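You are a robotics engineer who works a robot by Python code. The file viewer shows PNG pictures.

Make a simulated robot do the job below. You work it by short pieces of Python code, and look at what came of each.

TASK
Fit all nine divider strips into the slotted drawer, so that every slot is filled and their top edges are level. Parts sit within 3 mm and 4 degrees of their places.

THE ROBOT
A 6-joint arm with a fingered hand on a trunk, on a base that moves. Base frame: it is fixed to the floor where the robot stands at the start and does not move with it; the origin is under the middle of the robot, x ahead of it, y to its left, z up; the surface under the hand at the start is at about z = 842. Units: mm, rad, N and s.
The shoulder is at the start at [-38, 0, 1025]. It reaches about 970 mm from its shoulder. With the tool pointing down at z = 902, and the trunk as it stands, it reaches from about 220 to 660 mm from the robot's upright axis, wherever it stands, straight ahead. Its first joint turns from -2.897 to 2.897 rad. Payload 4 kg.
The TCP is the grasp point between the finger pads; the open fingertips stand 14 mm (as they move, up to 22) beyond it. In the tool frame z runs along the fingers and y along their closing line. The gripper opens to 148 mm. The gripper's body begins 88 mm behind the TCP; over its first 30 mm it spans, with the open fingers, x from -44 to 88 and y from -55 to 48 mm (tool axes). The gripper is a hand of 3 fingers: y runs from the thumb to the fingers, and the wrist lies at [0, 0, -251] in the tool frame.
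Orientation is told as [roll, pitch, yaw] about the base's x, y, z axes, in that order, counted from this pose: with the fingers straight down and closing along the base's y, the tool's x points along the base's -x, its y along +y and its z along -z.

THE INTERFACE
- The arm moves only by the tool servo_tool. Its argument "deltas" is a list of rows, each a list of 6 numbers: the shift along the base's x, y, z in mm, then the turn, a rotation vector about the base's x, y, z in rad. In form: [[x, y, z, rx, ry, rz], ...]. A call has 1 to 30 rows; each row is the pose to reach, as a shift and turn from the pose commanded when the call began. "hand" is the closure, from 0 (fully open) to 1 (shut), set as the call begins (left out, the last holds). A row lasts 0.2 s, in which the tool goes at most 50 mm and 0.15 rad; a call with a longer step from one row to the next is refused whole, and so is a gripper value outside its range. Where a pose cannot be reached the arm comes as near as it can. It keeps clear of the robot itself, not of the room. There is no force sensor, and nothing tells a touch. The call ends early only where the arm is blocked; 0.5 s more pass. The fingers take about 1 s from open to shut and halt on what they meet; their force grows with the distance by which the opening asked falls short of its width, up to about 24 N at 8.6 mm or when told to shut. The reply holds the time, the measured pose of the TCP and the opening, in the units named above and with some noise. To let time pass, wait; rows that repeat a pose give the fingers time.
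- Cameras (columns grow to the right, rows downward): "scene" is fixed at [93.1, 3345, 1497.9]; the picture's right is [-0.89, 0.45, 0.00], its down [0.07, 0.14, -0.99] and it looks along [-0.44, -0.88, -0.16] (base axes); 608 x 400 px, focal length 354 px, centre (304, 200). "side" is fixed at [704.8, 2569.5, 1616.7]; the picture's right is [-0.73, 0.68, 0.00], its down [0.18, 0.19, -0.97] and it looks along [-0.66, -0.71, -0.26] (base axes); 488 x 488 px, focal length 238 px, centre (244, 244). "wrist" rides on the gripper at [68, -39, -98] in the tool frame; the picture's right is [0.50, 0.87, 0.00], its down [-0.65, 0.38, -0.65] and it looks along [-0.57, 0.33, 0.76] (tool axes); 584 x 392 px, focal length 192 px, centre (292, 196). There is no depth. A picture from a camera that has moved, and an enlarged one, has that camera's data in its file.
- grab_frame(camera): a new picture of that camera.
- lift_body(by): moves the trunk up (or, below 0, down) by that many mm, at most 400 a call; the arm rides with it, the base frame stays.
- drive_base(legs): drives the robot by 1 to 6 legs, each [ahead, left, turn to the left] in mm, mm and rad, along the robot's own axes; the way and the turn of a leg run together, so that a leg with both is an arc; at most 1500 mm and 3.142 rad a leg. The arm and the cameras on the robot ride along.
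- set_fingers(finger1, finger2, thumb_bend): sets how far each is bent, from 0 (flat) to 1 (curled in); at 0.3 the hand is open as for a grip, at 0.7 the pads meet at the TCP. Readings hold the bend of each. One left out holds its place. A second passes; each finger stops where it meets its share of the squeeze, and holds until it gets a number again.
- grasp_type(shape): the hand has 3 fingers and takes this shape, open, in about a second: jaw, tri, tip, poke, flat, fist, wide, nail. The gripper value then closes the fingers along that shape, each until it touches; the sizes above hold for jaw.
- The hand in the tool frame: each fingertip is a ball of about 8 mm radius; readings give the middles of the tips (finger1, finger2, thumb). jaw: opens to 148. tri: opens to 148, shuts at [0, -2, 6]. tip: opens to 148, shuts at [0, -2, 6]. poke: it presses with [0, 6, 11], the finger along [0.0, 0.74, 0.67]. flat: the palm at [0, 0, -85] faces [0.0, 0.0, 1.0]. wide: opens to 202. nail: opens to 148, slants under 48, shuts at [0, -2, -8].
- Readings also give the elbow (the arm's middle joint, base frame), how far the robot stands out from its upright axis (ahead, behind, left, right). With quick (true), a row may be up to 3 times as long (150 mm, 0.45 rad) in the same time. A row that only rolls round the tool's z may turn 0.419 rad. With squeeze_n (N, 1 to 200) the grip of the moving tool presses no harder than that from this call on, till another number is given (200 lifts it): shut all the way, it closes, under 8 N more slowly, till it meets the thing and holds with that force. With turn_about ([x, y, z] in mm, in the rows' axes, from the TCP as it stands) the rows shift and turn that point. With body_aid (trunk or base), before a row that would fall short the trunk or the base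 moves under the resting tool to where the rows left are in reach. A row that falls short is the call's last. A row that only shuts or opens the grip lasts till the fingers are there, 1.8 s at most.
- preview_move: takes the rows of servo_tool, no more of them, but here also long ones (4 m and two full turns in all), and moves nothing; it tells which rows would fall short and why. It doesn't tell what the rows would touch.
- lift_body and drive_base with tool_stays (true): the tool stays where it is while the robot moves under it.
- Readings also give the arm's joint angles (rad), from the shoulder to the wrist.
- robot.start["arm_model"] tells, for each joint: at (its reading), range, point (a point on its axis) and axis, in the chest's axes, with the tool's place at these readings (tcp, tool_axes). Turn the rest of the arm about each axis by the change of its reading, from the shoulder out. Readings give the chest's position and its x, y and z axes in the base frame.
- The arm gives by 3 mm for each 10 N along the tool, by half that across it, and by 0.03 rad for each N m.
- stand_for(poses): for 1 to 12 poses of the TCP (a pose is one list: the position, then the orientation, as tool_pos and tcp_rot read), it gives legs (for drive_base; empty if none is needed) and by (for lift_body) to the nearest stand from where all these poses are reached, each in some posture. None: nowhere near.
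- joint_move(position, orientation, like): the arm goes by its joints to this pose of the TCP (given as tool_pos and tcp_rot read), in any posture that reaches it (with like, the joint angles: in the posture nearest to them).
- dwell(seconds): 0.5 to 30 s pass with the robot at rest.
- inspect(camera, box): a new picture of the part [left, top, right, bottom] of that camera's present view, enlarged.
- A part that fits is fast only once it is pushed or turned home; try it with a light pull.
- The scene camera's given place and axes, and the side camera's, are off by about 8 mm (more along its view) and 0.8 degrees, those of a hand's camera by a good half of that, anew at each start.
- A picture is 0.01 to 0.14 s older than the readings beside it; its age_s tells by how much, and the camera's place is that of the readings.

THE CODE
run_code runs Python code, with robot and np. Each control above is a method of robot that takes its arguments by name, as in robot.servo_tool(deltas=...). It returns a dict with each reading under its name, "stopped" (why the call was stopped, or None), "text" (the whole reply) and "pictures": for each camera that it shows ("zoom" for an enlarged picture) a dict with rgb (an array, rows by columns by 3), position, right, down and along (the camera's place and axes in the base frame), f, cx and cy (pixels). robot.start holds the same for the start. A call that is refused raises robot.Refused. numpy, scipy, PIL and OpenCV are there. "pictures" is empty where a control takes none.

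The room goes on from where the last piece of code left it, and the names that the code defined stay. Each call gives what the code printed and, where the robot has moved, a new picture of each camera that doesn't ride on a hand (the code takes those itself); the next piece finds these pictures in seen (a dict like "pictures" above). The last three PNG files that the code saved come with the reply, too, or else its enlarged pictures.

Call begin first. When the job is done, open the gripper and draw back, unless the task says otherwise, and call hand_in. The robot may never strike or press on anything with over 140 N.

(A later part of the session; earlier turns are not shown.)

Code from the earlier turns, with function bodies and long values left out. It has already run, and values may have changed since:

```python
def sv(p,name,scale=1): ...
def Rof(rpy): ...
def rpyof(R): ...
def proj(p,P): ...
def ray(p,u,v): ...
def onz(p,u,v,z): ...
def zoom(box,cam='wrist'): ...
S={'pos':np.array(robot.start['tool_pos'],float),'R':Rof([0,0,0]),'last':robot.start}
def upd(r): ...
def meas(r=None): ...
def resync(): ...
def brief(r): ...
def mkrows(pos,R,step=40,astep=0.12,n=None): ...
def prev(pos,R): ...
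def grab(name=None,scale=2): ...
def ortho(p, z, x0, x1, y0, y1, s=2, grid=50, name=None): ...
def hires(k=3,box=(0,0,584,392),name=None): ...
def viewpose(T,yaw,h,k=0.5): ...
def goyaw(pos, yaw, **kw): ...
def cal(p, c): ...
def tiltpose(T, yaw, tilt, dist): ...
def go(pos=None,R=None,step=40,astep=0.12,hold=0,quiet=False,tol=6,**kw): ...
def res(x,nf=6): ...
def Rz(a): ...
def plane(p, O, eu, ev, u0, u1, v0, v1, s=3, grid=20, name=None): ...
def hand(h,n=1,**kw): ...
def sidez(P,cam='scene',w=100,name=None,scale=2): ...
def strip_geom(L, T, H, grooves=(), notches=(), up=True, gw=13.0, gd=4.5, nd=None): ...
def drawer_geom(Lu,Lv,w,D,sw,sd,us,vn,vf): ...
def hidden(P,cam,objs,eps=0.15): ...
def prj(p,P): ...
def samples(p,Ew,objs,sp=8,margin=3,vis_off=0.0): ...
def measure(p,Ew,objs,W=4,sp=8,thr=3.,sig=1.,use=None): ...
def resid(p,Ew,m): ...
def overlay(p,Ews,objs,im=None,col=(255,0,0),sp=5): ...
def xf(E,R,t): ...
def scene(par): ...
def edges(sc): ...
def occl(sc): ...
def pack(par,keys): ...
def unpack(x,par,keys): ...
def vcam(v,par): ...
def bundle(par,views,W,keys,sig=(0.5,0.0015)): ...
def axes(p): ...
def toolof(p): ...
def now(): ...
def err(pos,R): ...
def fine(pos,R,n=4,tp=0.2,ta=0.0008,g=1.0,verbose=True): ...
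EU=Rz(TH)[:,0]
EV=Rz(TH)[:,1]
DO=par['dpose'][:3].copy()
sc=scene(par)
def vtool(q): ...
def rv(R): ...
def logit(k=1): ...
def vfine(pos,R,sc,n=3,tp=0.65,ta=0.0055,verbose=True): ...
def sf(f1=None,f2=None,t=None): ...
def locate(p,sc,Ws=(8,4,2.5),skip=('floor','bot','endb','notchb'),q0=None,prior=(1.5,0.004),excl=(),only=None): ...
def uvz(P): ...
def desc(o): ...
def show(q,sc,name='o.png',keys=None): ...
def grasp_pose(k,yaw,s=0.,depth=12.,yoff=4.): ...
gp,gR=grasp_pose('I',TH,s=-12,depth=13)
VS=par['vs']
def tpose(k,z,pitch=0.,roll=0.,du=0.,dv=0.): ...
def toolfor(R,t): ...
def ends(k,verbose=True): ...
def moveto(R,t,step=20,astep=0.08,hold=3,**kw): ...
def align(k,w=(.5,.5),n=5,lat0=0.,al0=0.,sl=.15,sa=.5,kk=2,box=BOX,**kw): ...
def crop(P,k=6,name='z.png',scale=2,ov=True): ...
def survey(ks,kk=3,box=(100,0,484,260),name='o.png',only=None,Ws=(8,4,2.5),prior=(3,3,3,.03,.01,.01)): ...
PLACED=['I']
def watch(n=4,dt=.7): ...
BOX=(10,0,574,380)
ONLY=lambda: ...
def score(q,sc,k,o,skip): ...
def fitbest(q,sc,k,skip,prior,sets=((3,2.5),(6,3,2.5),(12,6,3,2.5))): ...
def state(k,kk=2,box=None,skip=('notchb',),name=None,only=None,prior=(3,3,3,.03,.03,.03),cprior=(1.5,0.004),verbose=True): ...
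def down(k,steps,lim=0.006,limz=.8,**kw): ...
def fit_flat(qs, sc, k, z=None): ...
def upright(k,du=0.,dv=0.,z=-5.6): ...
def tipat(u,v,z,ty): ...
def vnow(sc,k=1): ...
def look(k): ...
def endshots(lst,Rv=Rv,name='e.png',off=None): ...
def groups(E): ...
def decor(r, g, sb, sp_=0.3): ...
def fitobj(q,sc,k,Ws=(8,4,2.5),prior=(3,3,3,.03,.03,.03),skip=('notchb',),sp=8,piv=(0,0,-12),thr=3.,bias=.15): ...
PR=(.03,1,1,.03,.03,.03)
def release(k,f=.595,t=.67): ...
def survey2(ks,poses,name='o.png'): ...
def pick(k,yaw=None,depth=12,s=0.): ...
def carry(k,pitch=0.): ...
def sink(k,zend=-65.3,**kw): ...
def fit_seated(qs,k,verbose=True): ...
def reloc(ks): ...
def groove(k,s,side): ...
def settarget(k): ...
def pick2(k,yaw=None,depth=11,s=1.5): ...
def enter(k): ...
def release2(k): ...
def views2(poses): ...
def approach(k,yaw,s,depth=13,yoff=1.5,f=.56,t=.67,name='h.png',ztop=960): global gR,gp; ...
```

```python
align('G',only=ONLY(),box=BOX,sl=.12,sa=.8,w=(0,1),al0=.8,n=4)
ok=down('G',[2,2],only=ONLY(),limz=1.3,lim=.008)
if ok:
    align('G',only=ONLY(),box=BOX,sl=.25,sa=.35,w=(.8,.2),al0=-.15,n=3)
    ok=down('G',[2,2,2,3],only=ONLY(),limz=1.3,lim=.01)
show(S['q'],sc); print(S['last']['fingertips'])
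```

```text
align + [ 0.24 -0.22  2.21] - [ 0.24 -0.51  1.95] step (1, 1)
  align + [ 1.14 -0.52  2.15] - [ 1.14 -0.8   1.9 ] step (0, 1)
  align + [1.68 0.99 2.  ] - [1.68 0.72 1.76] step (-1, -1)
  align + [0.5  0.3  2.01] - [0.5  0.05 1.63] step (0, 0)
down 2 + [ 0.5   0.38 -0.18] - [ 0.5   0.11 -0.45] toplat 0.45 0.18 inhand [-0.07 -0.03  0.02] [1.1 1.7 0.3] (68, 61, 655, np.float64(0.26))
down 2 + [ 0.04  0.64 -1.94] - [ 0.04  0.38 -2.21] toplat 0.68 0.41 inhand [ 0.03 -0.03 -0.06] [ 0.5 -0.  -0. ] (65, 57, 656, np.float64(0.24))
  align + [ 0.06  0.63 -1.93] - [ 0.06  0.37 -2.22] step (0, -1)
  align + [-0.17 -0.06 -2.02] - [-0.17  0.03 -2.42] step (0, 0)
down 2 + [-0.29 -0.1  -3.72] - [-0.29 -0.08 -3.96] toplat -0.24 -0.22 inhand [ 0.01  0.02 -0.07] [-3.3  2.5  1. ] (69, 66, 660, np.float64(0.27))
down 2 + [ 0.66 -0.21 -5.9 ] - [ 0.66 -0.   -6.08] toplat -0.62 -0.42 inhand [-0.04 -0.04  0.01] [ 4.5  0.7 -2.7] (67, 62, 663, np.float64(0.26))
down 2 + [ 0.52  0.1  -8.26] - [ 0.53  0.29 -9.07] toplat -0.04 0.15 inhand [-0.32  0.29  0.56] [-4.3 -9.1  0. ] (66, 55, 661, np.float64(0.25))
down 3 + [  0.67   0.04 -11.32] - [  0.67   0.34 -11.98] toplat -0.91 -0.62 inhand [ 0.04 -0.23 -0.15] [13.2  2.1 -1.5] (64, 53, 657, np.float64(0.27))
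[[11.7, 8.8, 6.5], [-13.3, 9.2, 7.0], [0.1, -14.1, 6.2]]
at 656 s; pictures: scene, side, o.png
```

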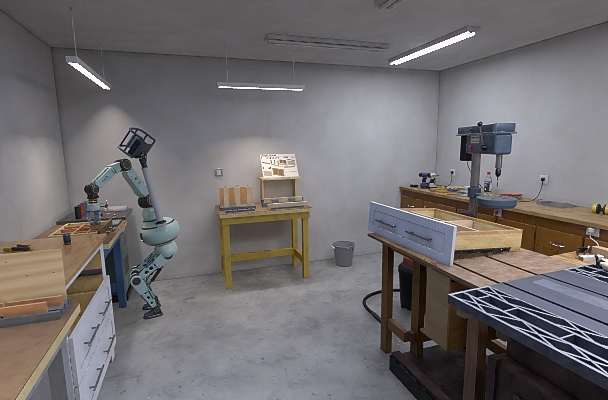

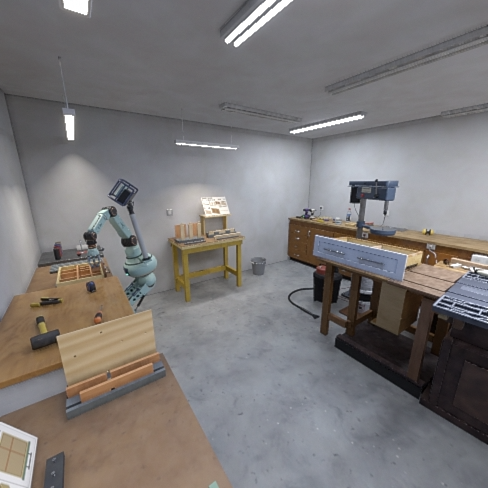

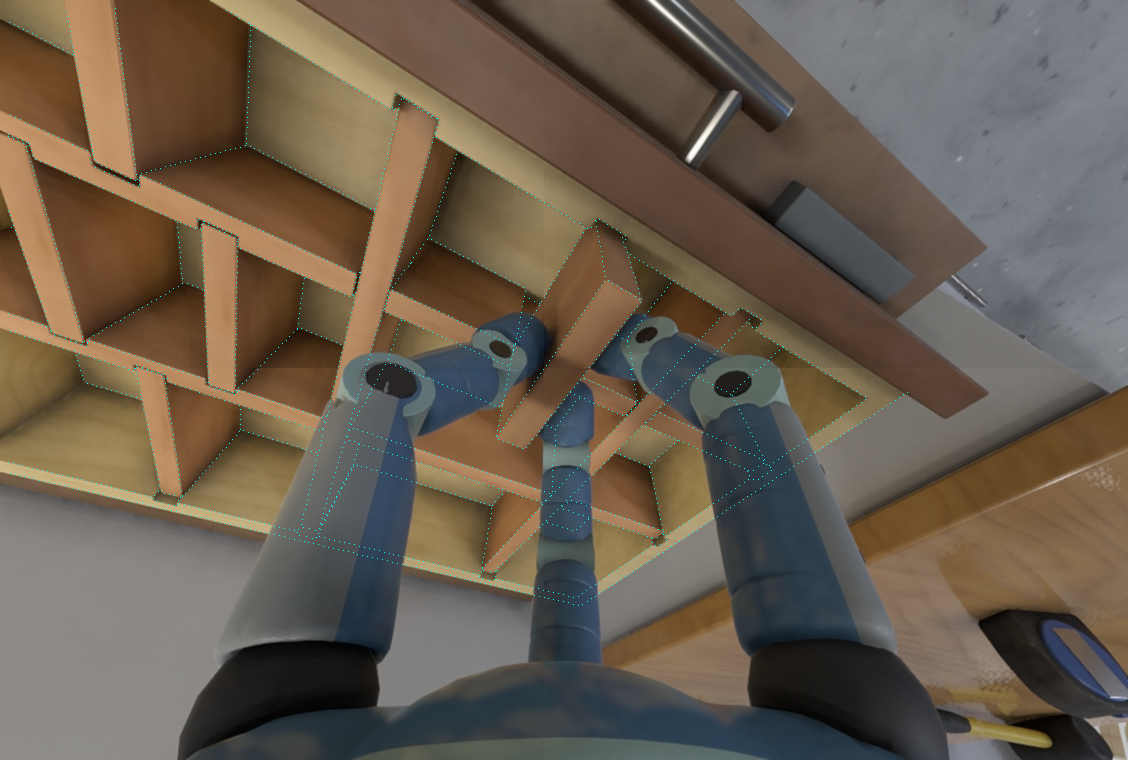

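```python
ok=sink('G',zend=-59.5); print(ok,S['last']['fingertips'])
if ok:
    release2('G')
    qs=views2([([400,290,895],-0.2,240),([420,270,895],-1.7,260),([430,230,895],-3.0,260),([400,130,895],-1.7,230)])
    for k in PLACED:
        fit_seated(qs,k); o,n,e=fit_flat(qs,sc,k); print('     free',desc(o))
    show(qs[0],sc,'s.png'); sv(qs[1],'o.png'); sv(qs[2],'o2.png')
```

```text
down 15 + [  0.85  -0.04 -25.21] - [  0.85   0.15 -25.92] toplat -0.32 -0.13 inhand [0.01 0.17 0.05] [-11.2  -0.4   1.3] (63, 60, 649, np.float64(0.25))
down 15 + [  1.04  -0.06 -40.79] - [  1.05   0.24 -41.73] toplat -0.57 -0.27 inhand [ 0.05  0.11 -0.01] [ 3.6 -3.9 -1.6] (55, 61, 627, np.float64(0.26))
down 15 + [  0.53  -0.31 -55.33] - [  0.53  -0.19 -55.72] toplat -0.55 -0.44 inhand [-0.1  -0.06 -0.34] [-4.2  8.3  2.5] (48, 37, 610, np.float64(0.29))
OFF [344.8 311.8 889.1] t: 662.9
tool_pos: [349.3, 309.2, 892.6]
tcp_rot: [0.001, -0.005, -0.137]
width: 12.1
shape: fingers
bend: [0.66, 0.65, 0.67]
fingertips: [[13.9, 9.4, 5.2], [-15.6, 8.8, 5.8], [0.3, -12.8, 5.6]]
joint angles: [-0.717, 0.337, 0.0, 1.798, -0.168, 0.866, -0.616]
elbow: [144.8, 104.0, 1335.9]
joints allow a turn about the tool's z of: [3.491, -2.269]
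trunk travel left (down, up): [-175.0, 142.0]
robot x, y, heading: [-2.2, 1.3, -0.006]
stands out: [406.0, 313.0, 370.0, 260.0]
chest position: [-67.3, 0.5, 1030.1]
chest axes: [[0.9822, -0.0001, -0.1879], [0.0001, 1.0, 0.0001], [0.1879, -0.0001, 0.9822]]
Traceback (most recent call last):
  File "code83", line 2, in <module>
    ok=sink('G',zend=-59.5); print(ok,S['last']['fingertips'])
  File "code62", line 7, in sink
    if not down(k,[d],only=ONLY(),limz=2.5,prior=PR,lim=.03,**kw): return False
           ~~~~^^^^^^^^^^^^^^^^^^^^^^^^^^^^^^^^^^^^^^^^^^^^^^^^^^
  File "code37", line 28, in down
    go(S['pos']-[0,0,d],step=2 if abs(d)<8 else 3,quiet=True,hold=3)
    ~~^^^^^^^^^^^^^^^^^^^^^^^^^^^^^^^^^^^^^^^^^^^^^^^^^^^^^^^^^^^^^^
  File "code11", line 18, in go
    print('OFF',S['pos'].round(1),r['text']); resync(); raise RuntimeError('move fell short')
                                                        ^^^^^^^^^^^^^^^^^^^^^^^^^^^^^^^^^^^^^
RuntimeError: move fell short
at 663 s; pictures: scene, side, 2107_zoom.png, 2108_zoom.png, 2109_zoom.png
```

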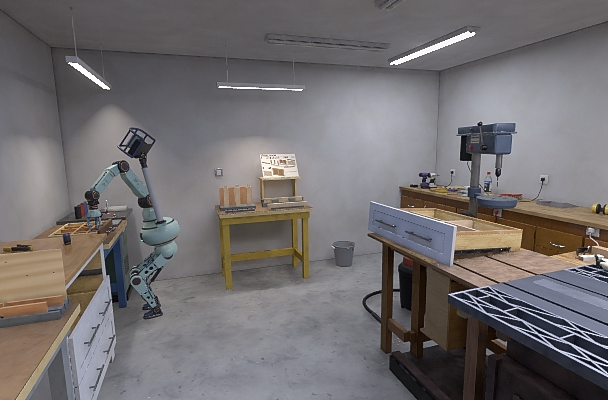

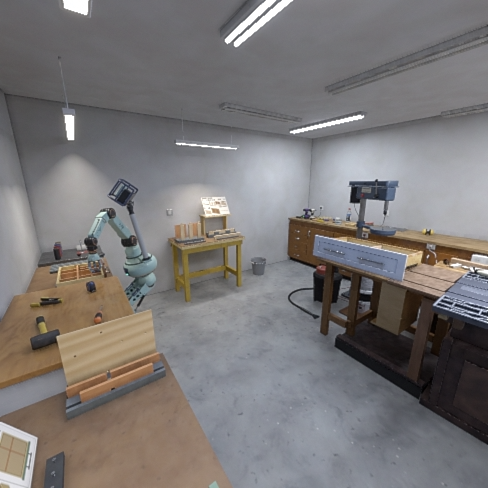

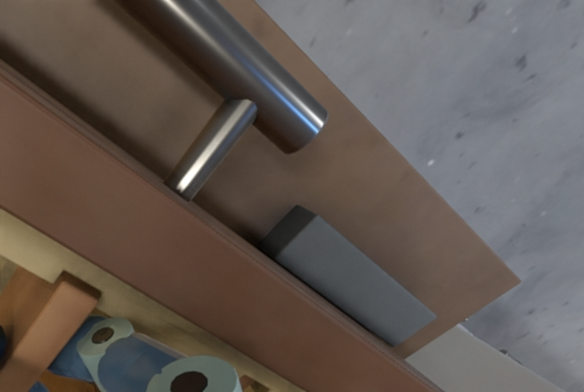

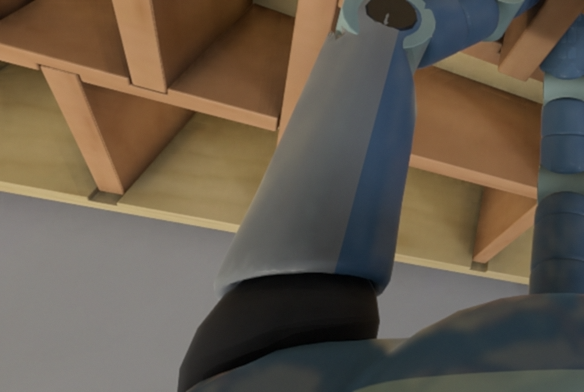

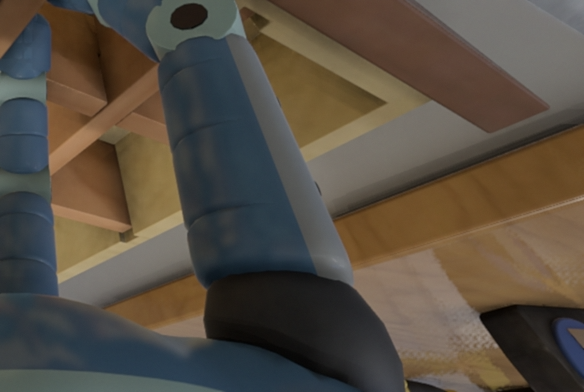

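```python
state('G',only=ONLY(),prior=PR,name='o.png'); ends('G');
```

```text
G uvz [ 32.97 244.17   3.13] roll 11.2 pitch 13.1 yaw -14.2 mrad | n 50 37 0.34 cam n 607 0.27
   in hand [ 0.9  -2.19 -6.48] change [-0.    0.24  1.35] [ 2.6 17.7 -4.4]
   end + bottom (along,lat,z) [  1.03   0.27 -57.07] top [ 1.81 -0.4   2.68]
   end - bottom (along,lat,z) [  1.04   0.59 -56.15] top [ 1.82 -0.09  3.59]
at 663 s; pictures: o.png
```

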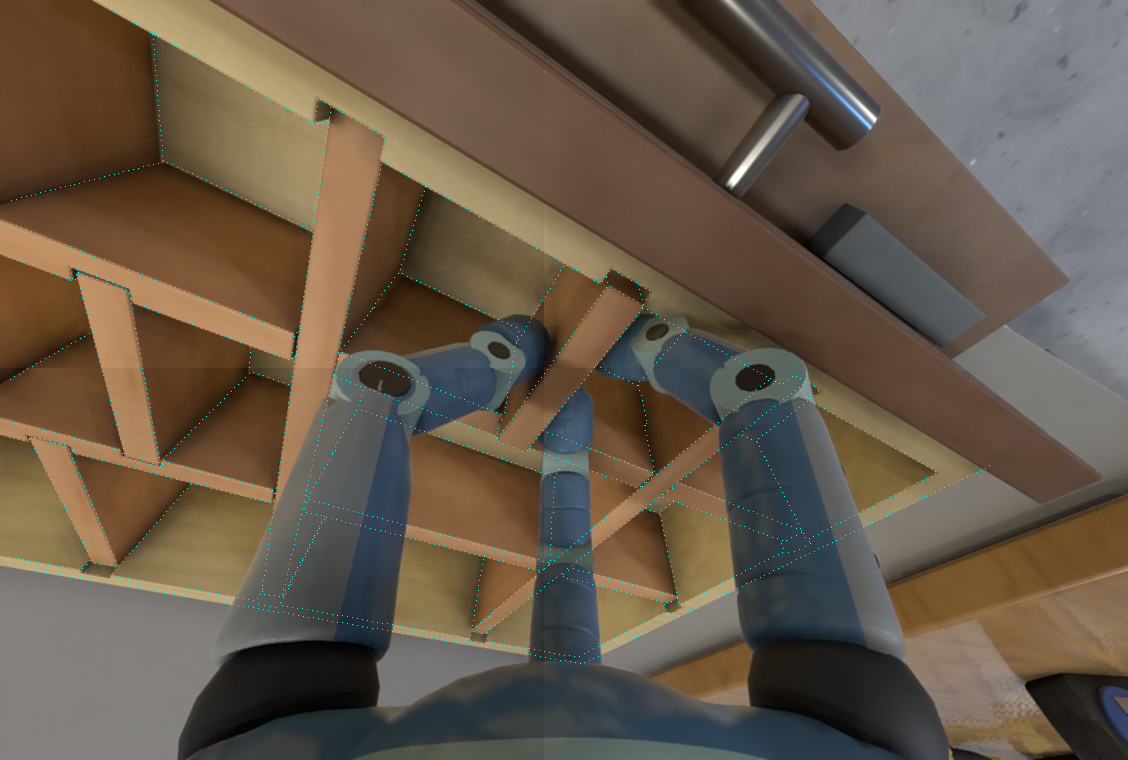

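```python
release2('G')
qs=views2([([400,290,895],-0.2,240),([420,270,895],-1.7,260),([430,230,895],-3.0,260),([400,130,895],-1.7,230)])
for k in PLACED:
    fit_seated(qs,k); o,n,e=fit_flat(qs,sc,k); print('     free',desc(o))
show(qs[0],sc,'s.png'); sv(qs[1],'o.png'); sv(qs[2],'o2.png')
```

```text
sf {'finger1': 0.655, 'finger2': 0.655, 'thumb_bend': 0.63} w 20.2 bend [0.65, 0.65, 0.62] tips [[15.2, 9.6, 5.1], [-14.8, 8.2, 5.8], [0.9, -23.6, 6.6]] None
    20.4 [0.65, 0.65, 0.62] [[15.2, 9.6, 5.1], [-15.3, 9.4, 5.6], [0.9, -23.6, 6.6]]
hand 0.0 w 147.4 bend [0.3, 0.3, 0.31] tips [[69.9, 41.8, 5.1], [-70.9, 41.2, 6.6], [0.6, -82.5, 6.2]] pos [347.0, 314.1, 953.8] [-0.002, -0.006, -0.133] None
I du,dv [ 0.2  -0.69] yaw 0.1 [265, 198, 218, 159]
     free uvz [ 68.26 199.18  -6.12] roll 5.2 pitch 0.4 yaw -1570.6 mrad
F du,dv [ 0.23 -0.6 ] yaw -0.2 [177, 211, 214, 219]
     free uvz [162.13 199.16  -6.11] roll -10.7 pitch 0.2 yaw 1570.5 mrad
H du,dv [-0.11 -0.28] yaw -0.5 [133, 171, 129]
     free uvz [140.35 314.24  -6.01] roll 2.1 pitch 0.1 yaw -0.3 mrad
E du,dv [-0.51 -0.4 ] yaw -0.5 [161, 133, 169, 156]
     free uvz [139.42 174.39  -6.07] roll -6.8 pitch 0.2 yaw 3140.7 mrad
B du,dv [ 0.04 -0.57] yaw 6.8 [50, 44, 57, 60]
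     free uvz [224.15  89.26  -6.13] roll 11.9 pitch 2.0 yaw 6.0 mrad
C du,dv [-0.04 -0.33] yaw 6.3 [59, 43, 45, 66]
     free uvz [115.07 119.55  -5.9 ] roll 17.9 pitch 4.8 yaw -0.8 mrad
A du,dv [-0.2  -0.24] yaw 3.5 [34, 39, 42, 57]
     free uvz [114.88  59.1   -5.92] roll 1.4 pitch 5.6 yaw -4.7 mrad
D du,dv [-0.12 -0.21] yaw 3.2 [66, 35, 26, 60]
     free uvz [30.55 89.4  -6.03] roll 28.7 pitch -1.7 yaw -5.4 mrad
G du,dv [-0.45  0.32] yaw 1.0 [54, 53, 37]
     free uvz [ 30.61 244.67  -5.99] roll 7.2 pitch -1.7 yaw -6.4 mrad
at 681 s; pictures: scene, side, s.png, o.png, o2.png
```

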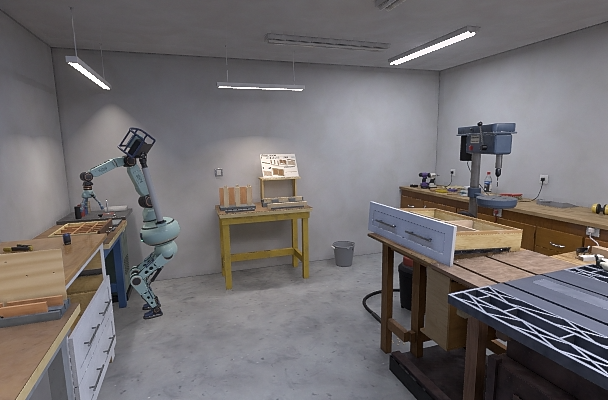

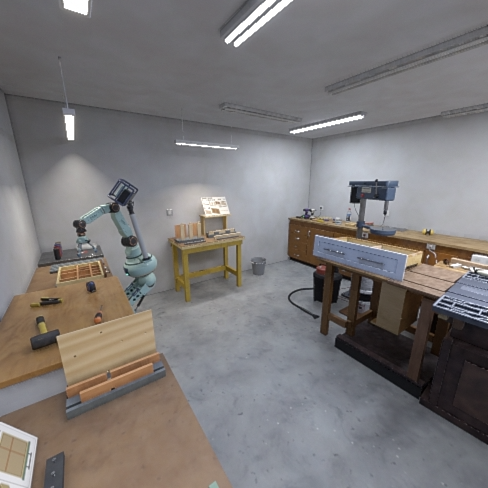

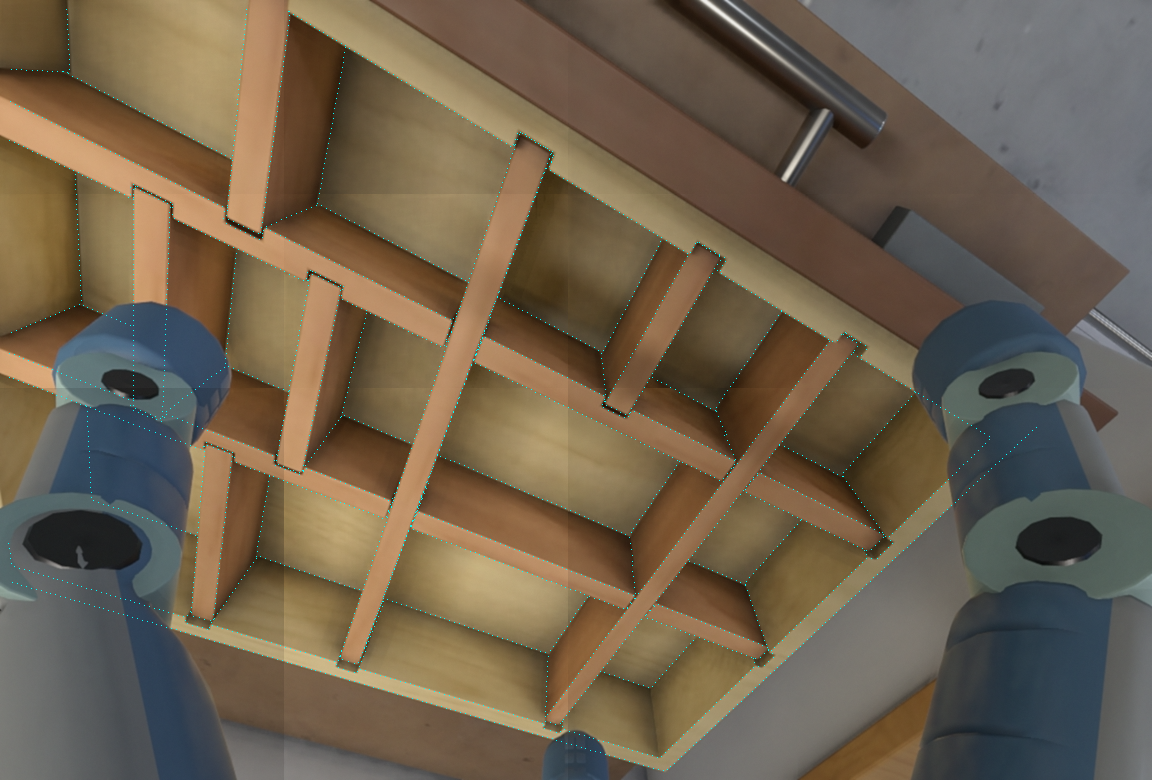

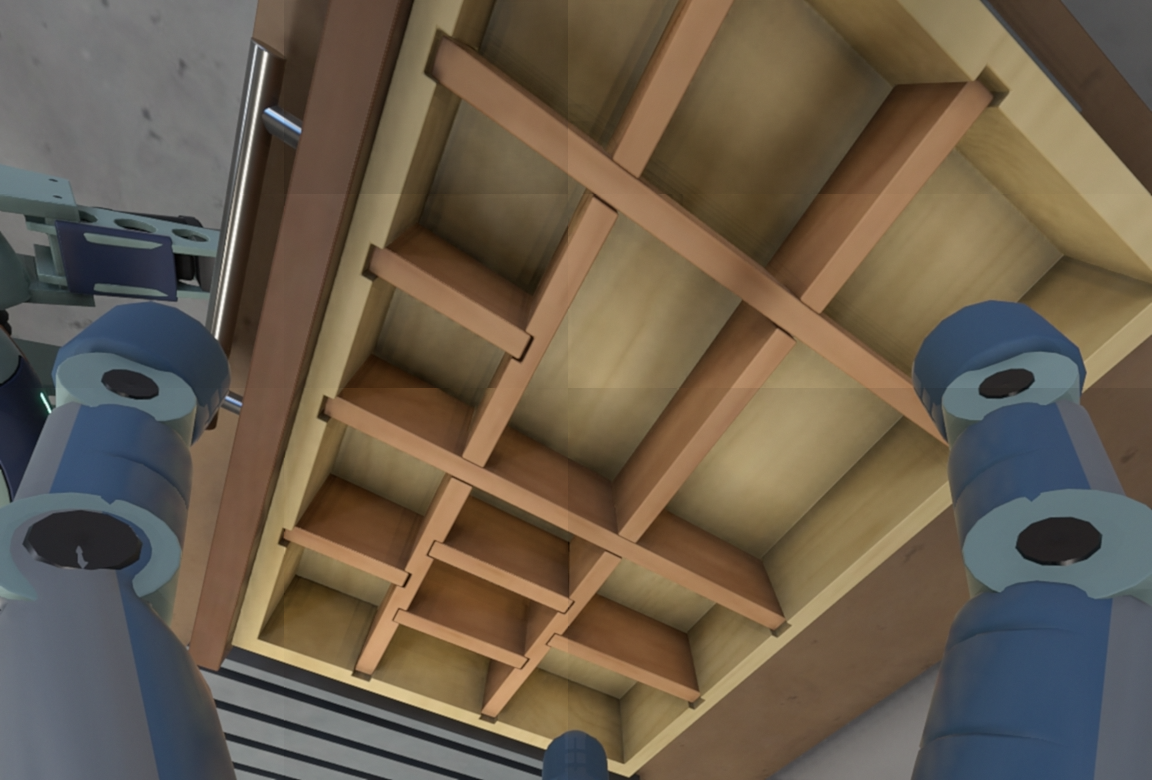

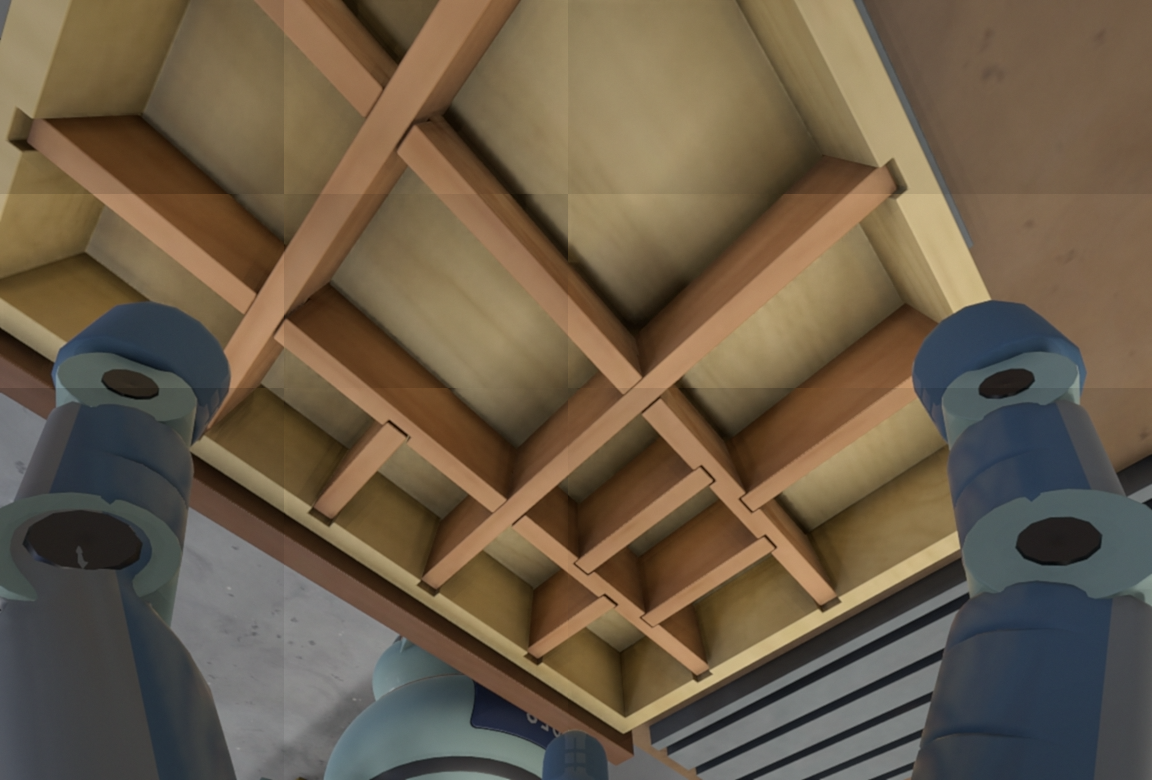

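```python
go([370,170,1140],Rof([0,0,-0.3]),hold=3); upd(robot.dwell(seconds=1.5))
p=hires(3,(60,0,524,280)); q,x,n,e=locate(p,sc,only=('dr',)); print('drawer against its first place',x[:3].round(2),(x[3:]*1e3).round(1))
sv(p,'f.png'); sv(zoom([20,220,140,320],'side'),'z1.png',1.5); print(S['last']['width'])
```

```text
t 684.1 pos [368.5, 172.1, 1137.3] rot [0.0, 0.007, -0.303] w 147.3 stop None
drawer against its first place [0.06 0.28 0.69] [-1.   0.8  0.8]
147.3
at 686 s; pictures: scene, side, f.png, z1.png
```

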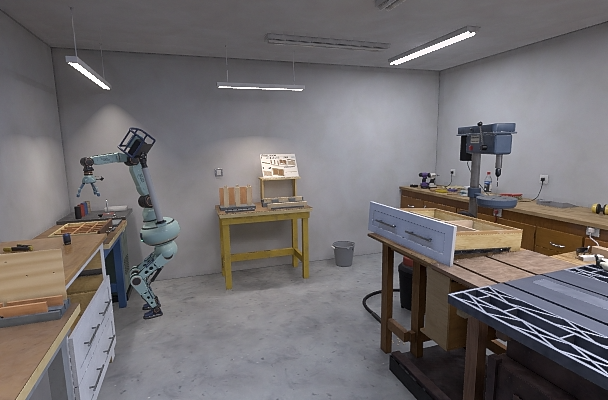

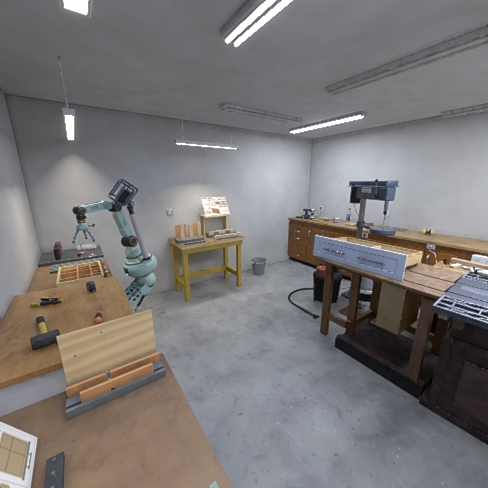

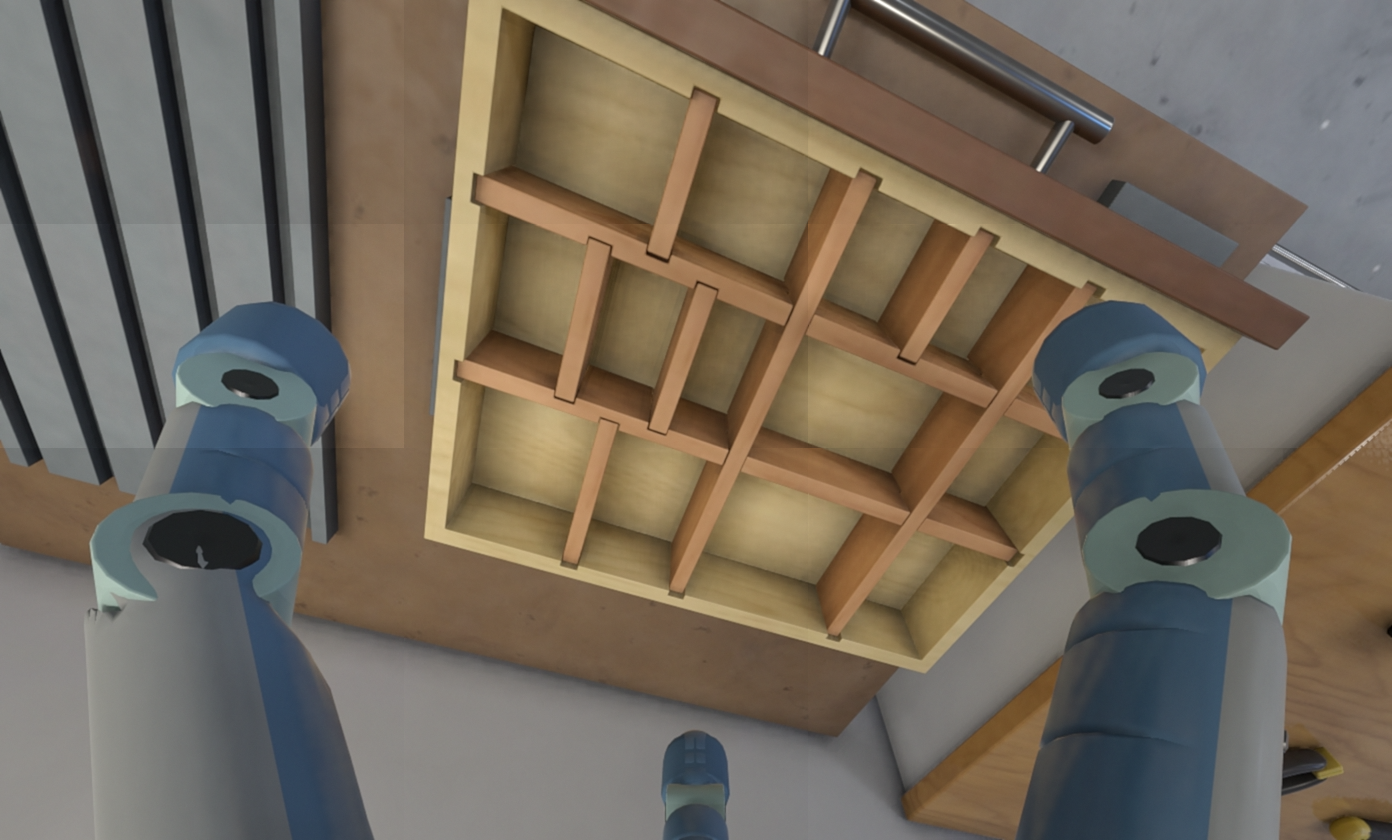

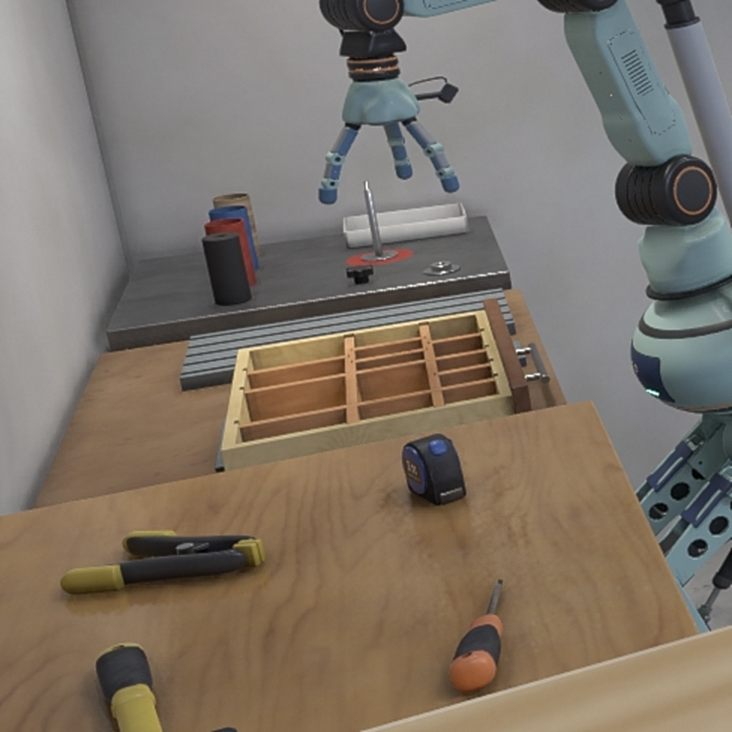

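Request:
hand_in()

```text
Handed in.
```

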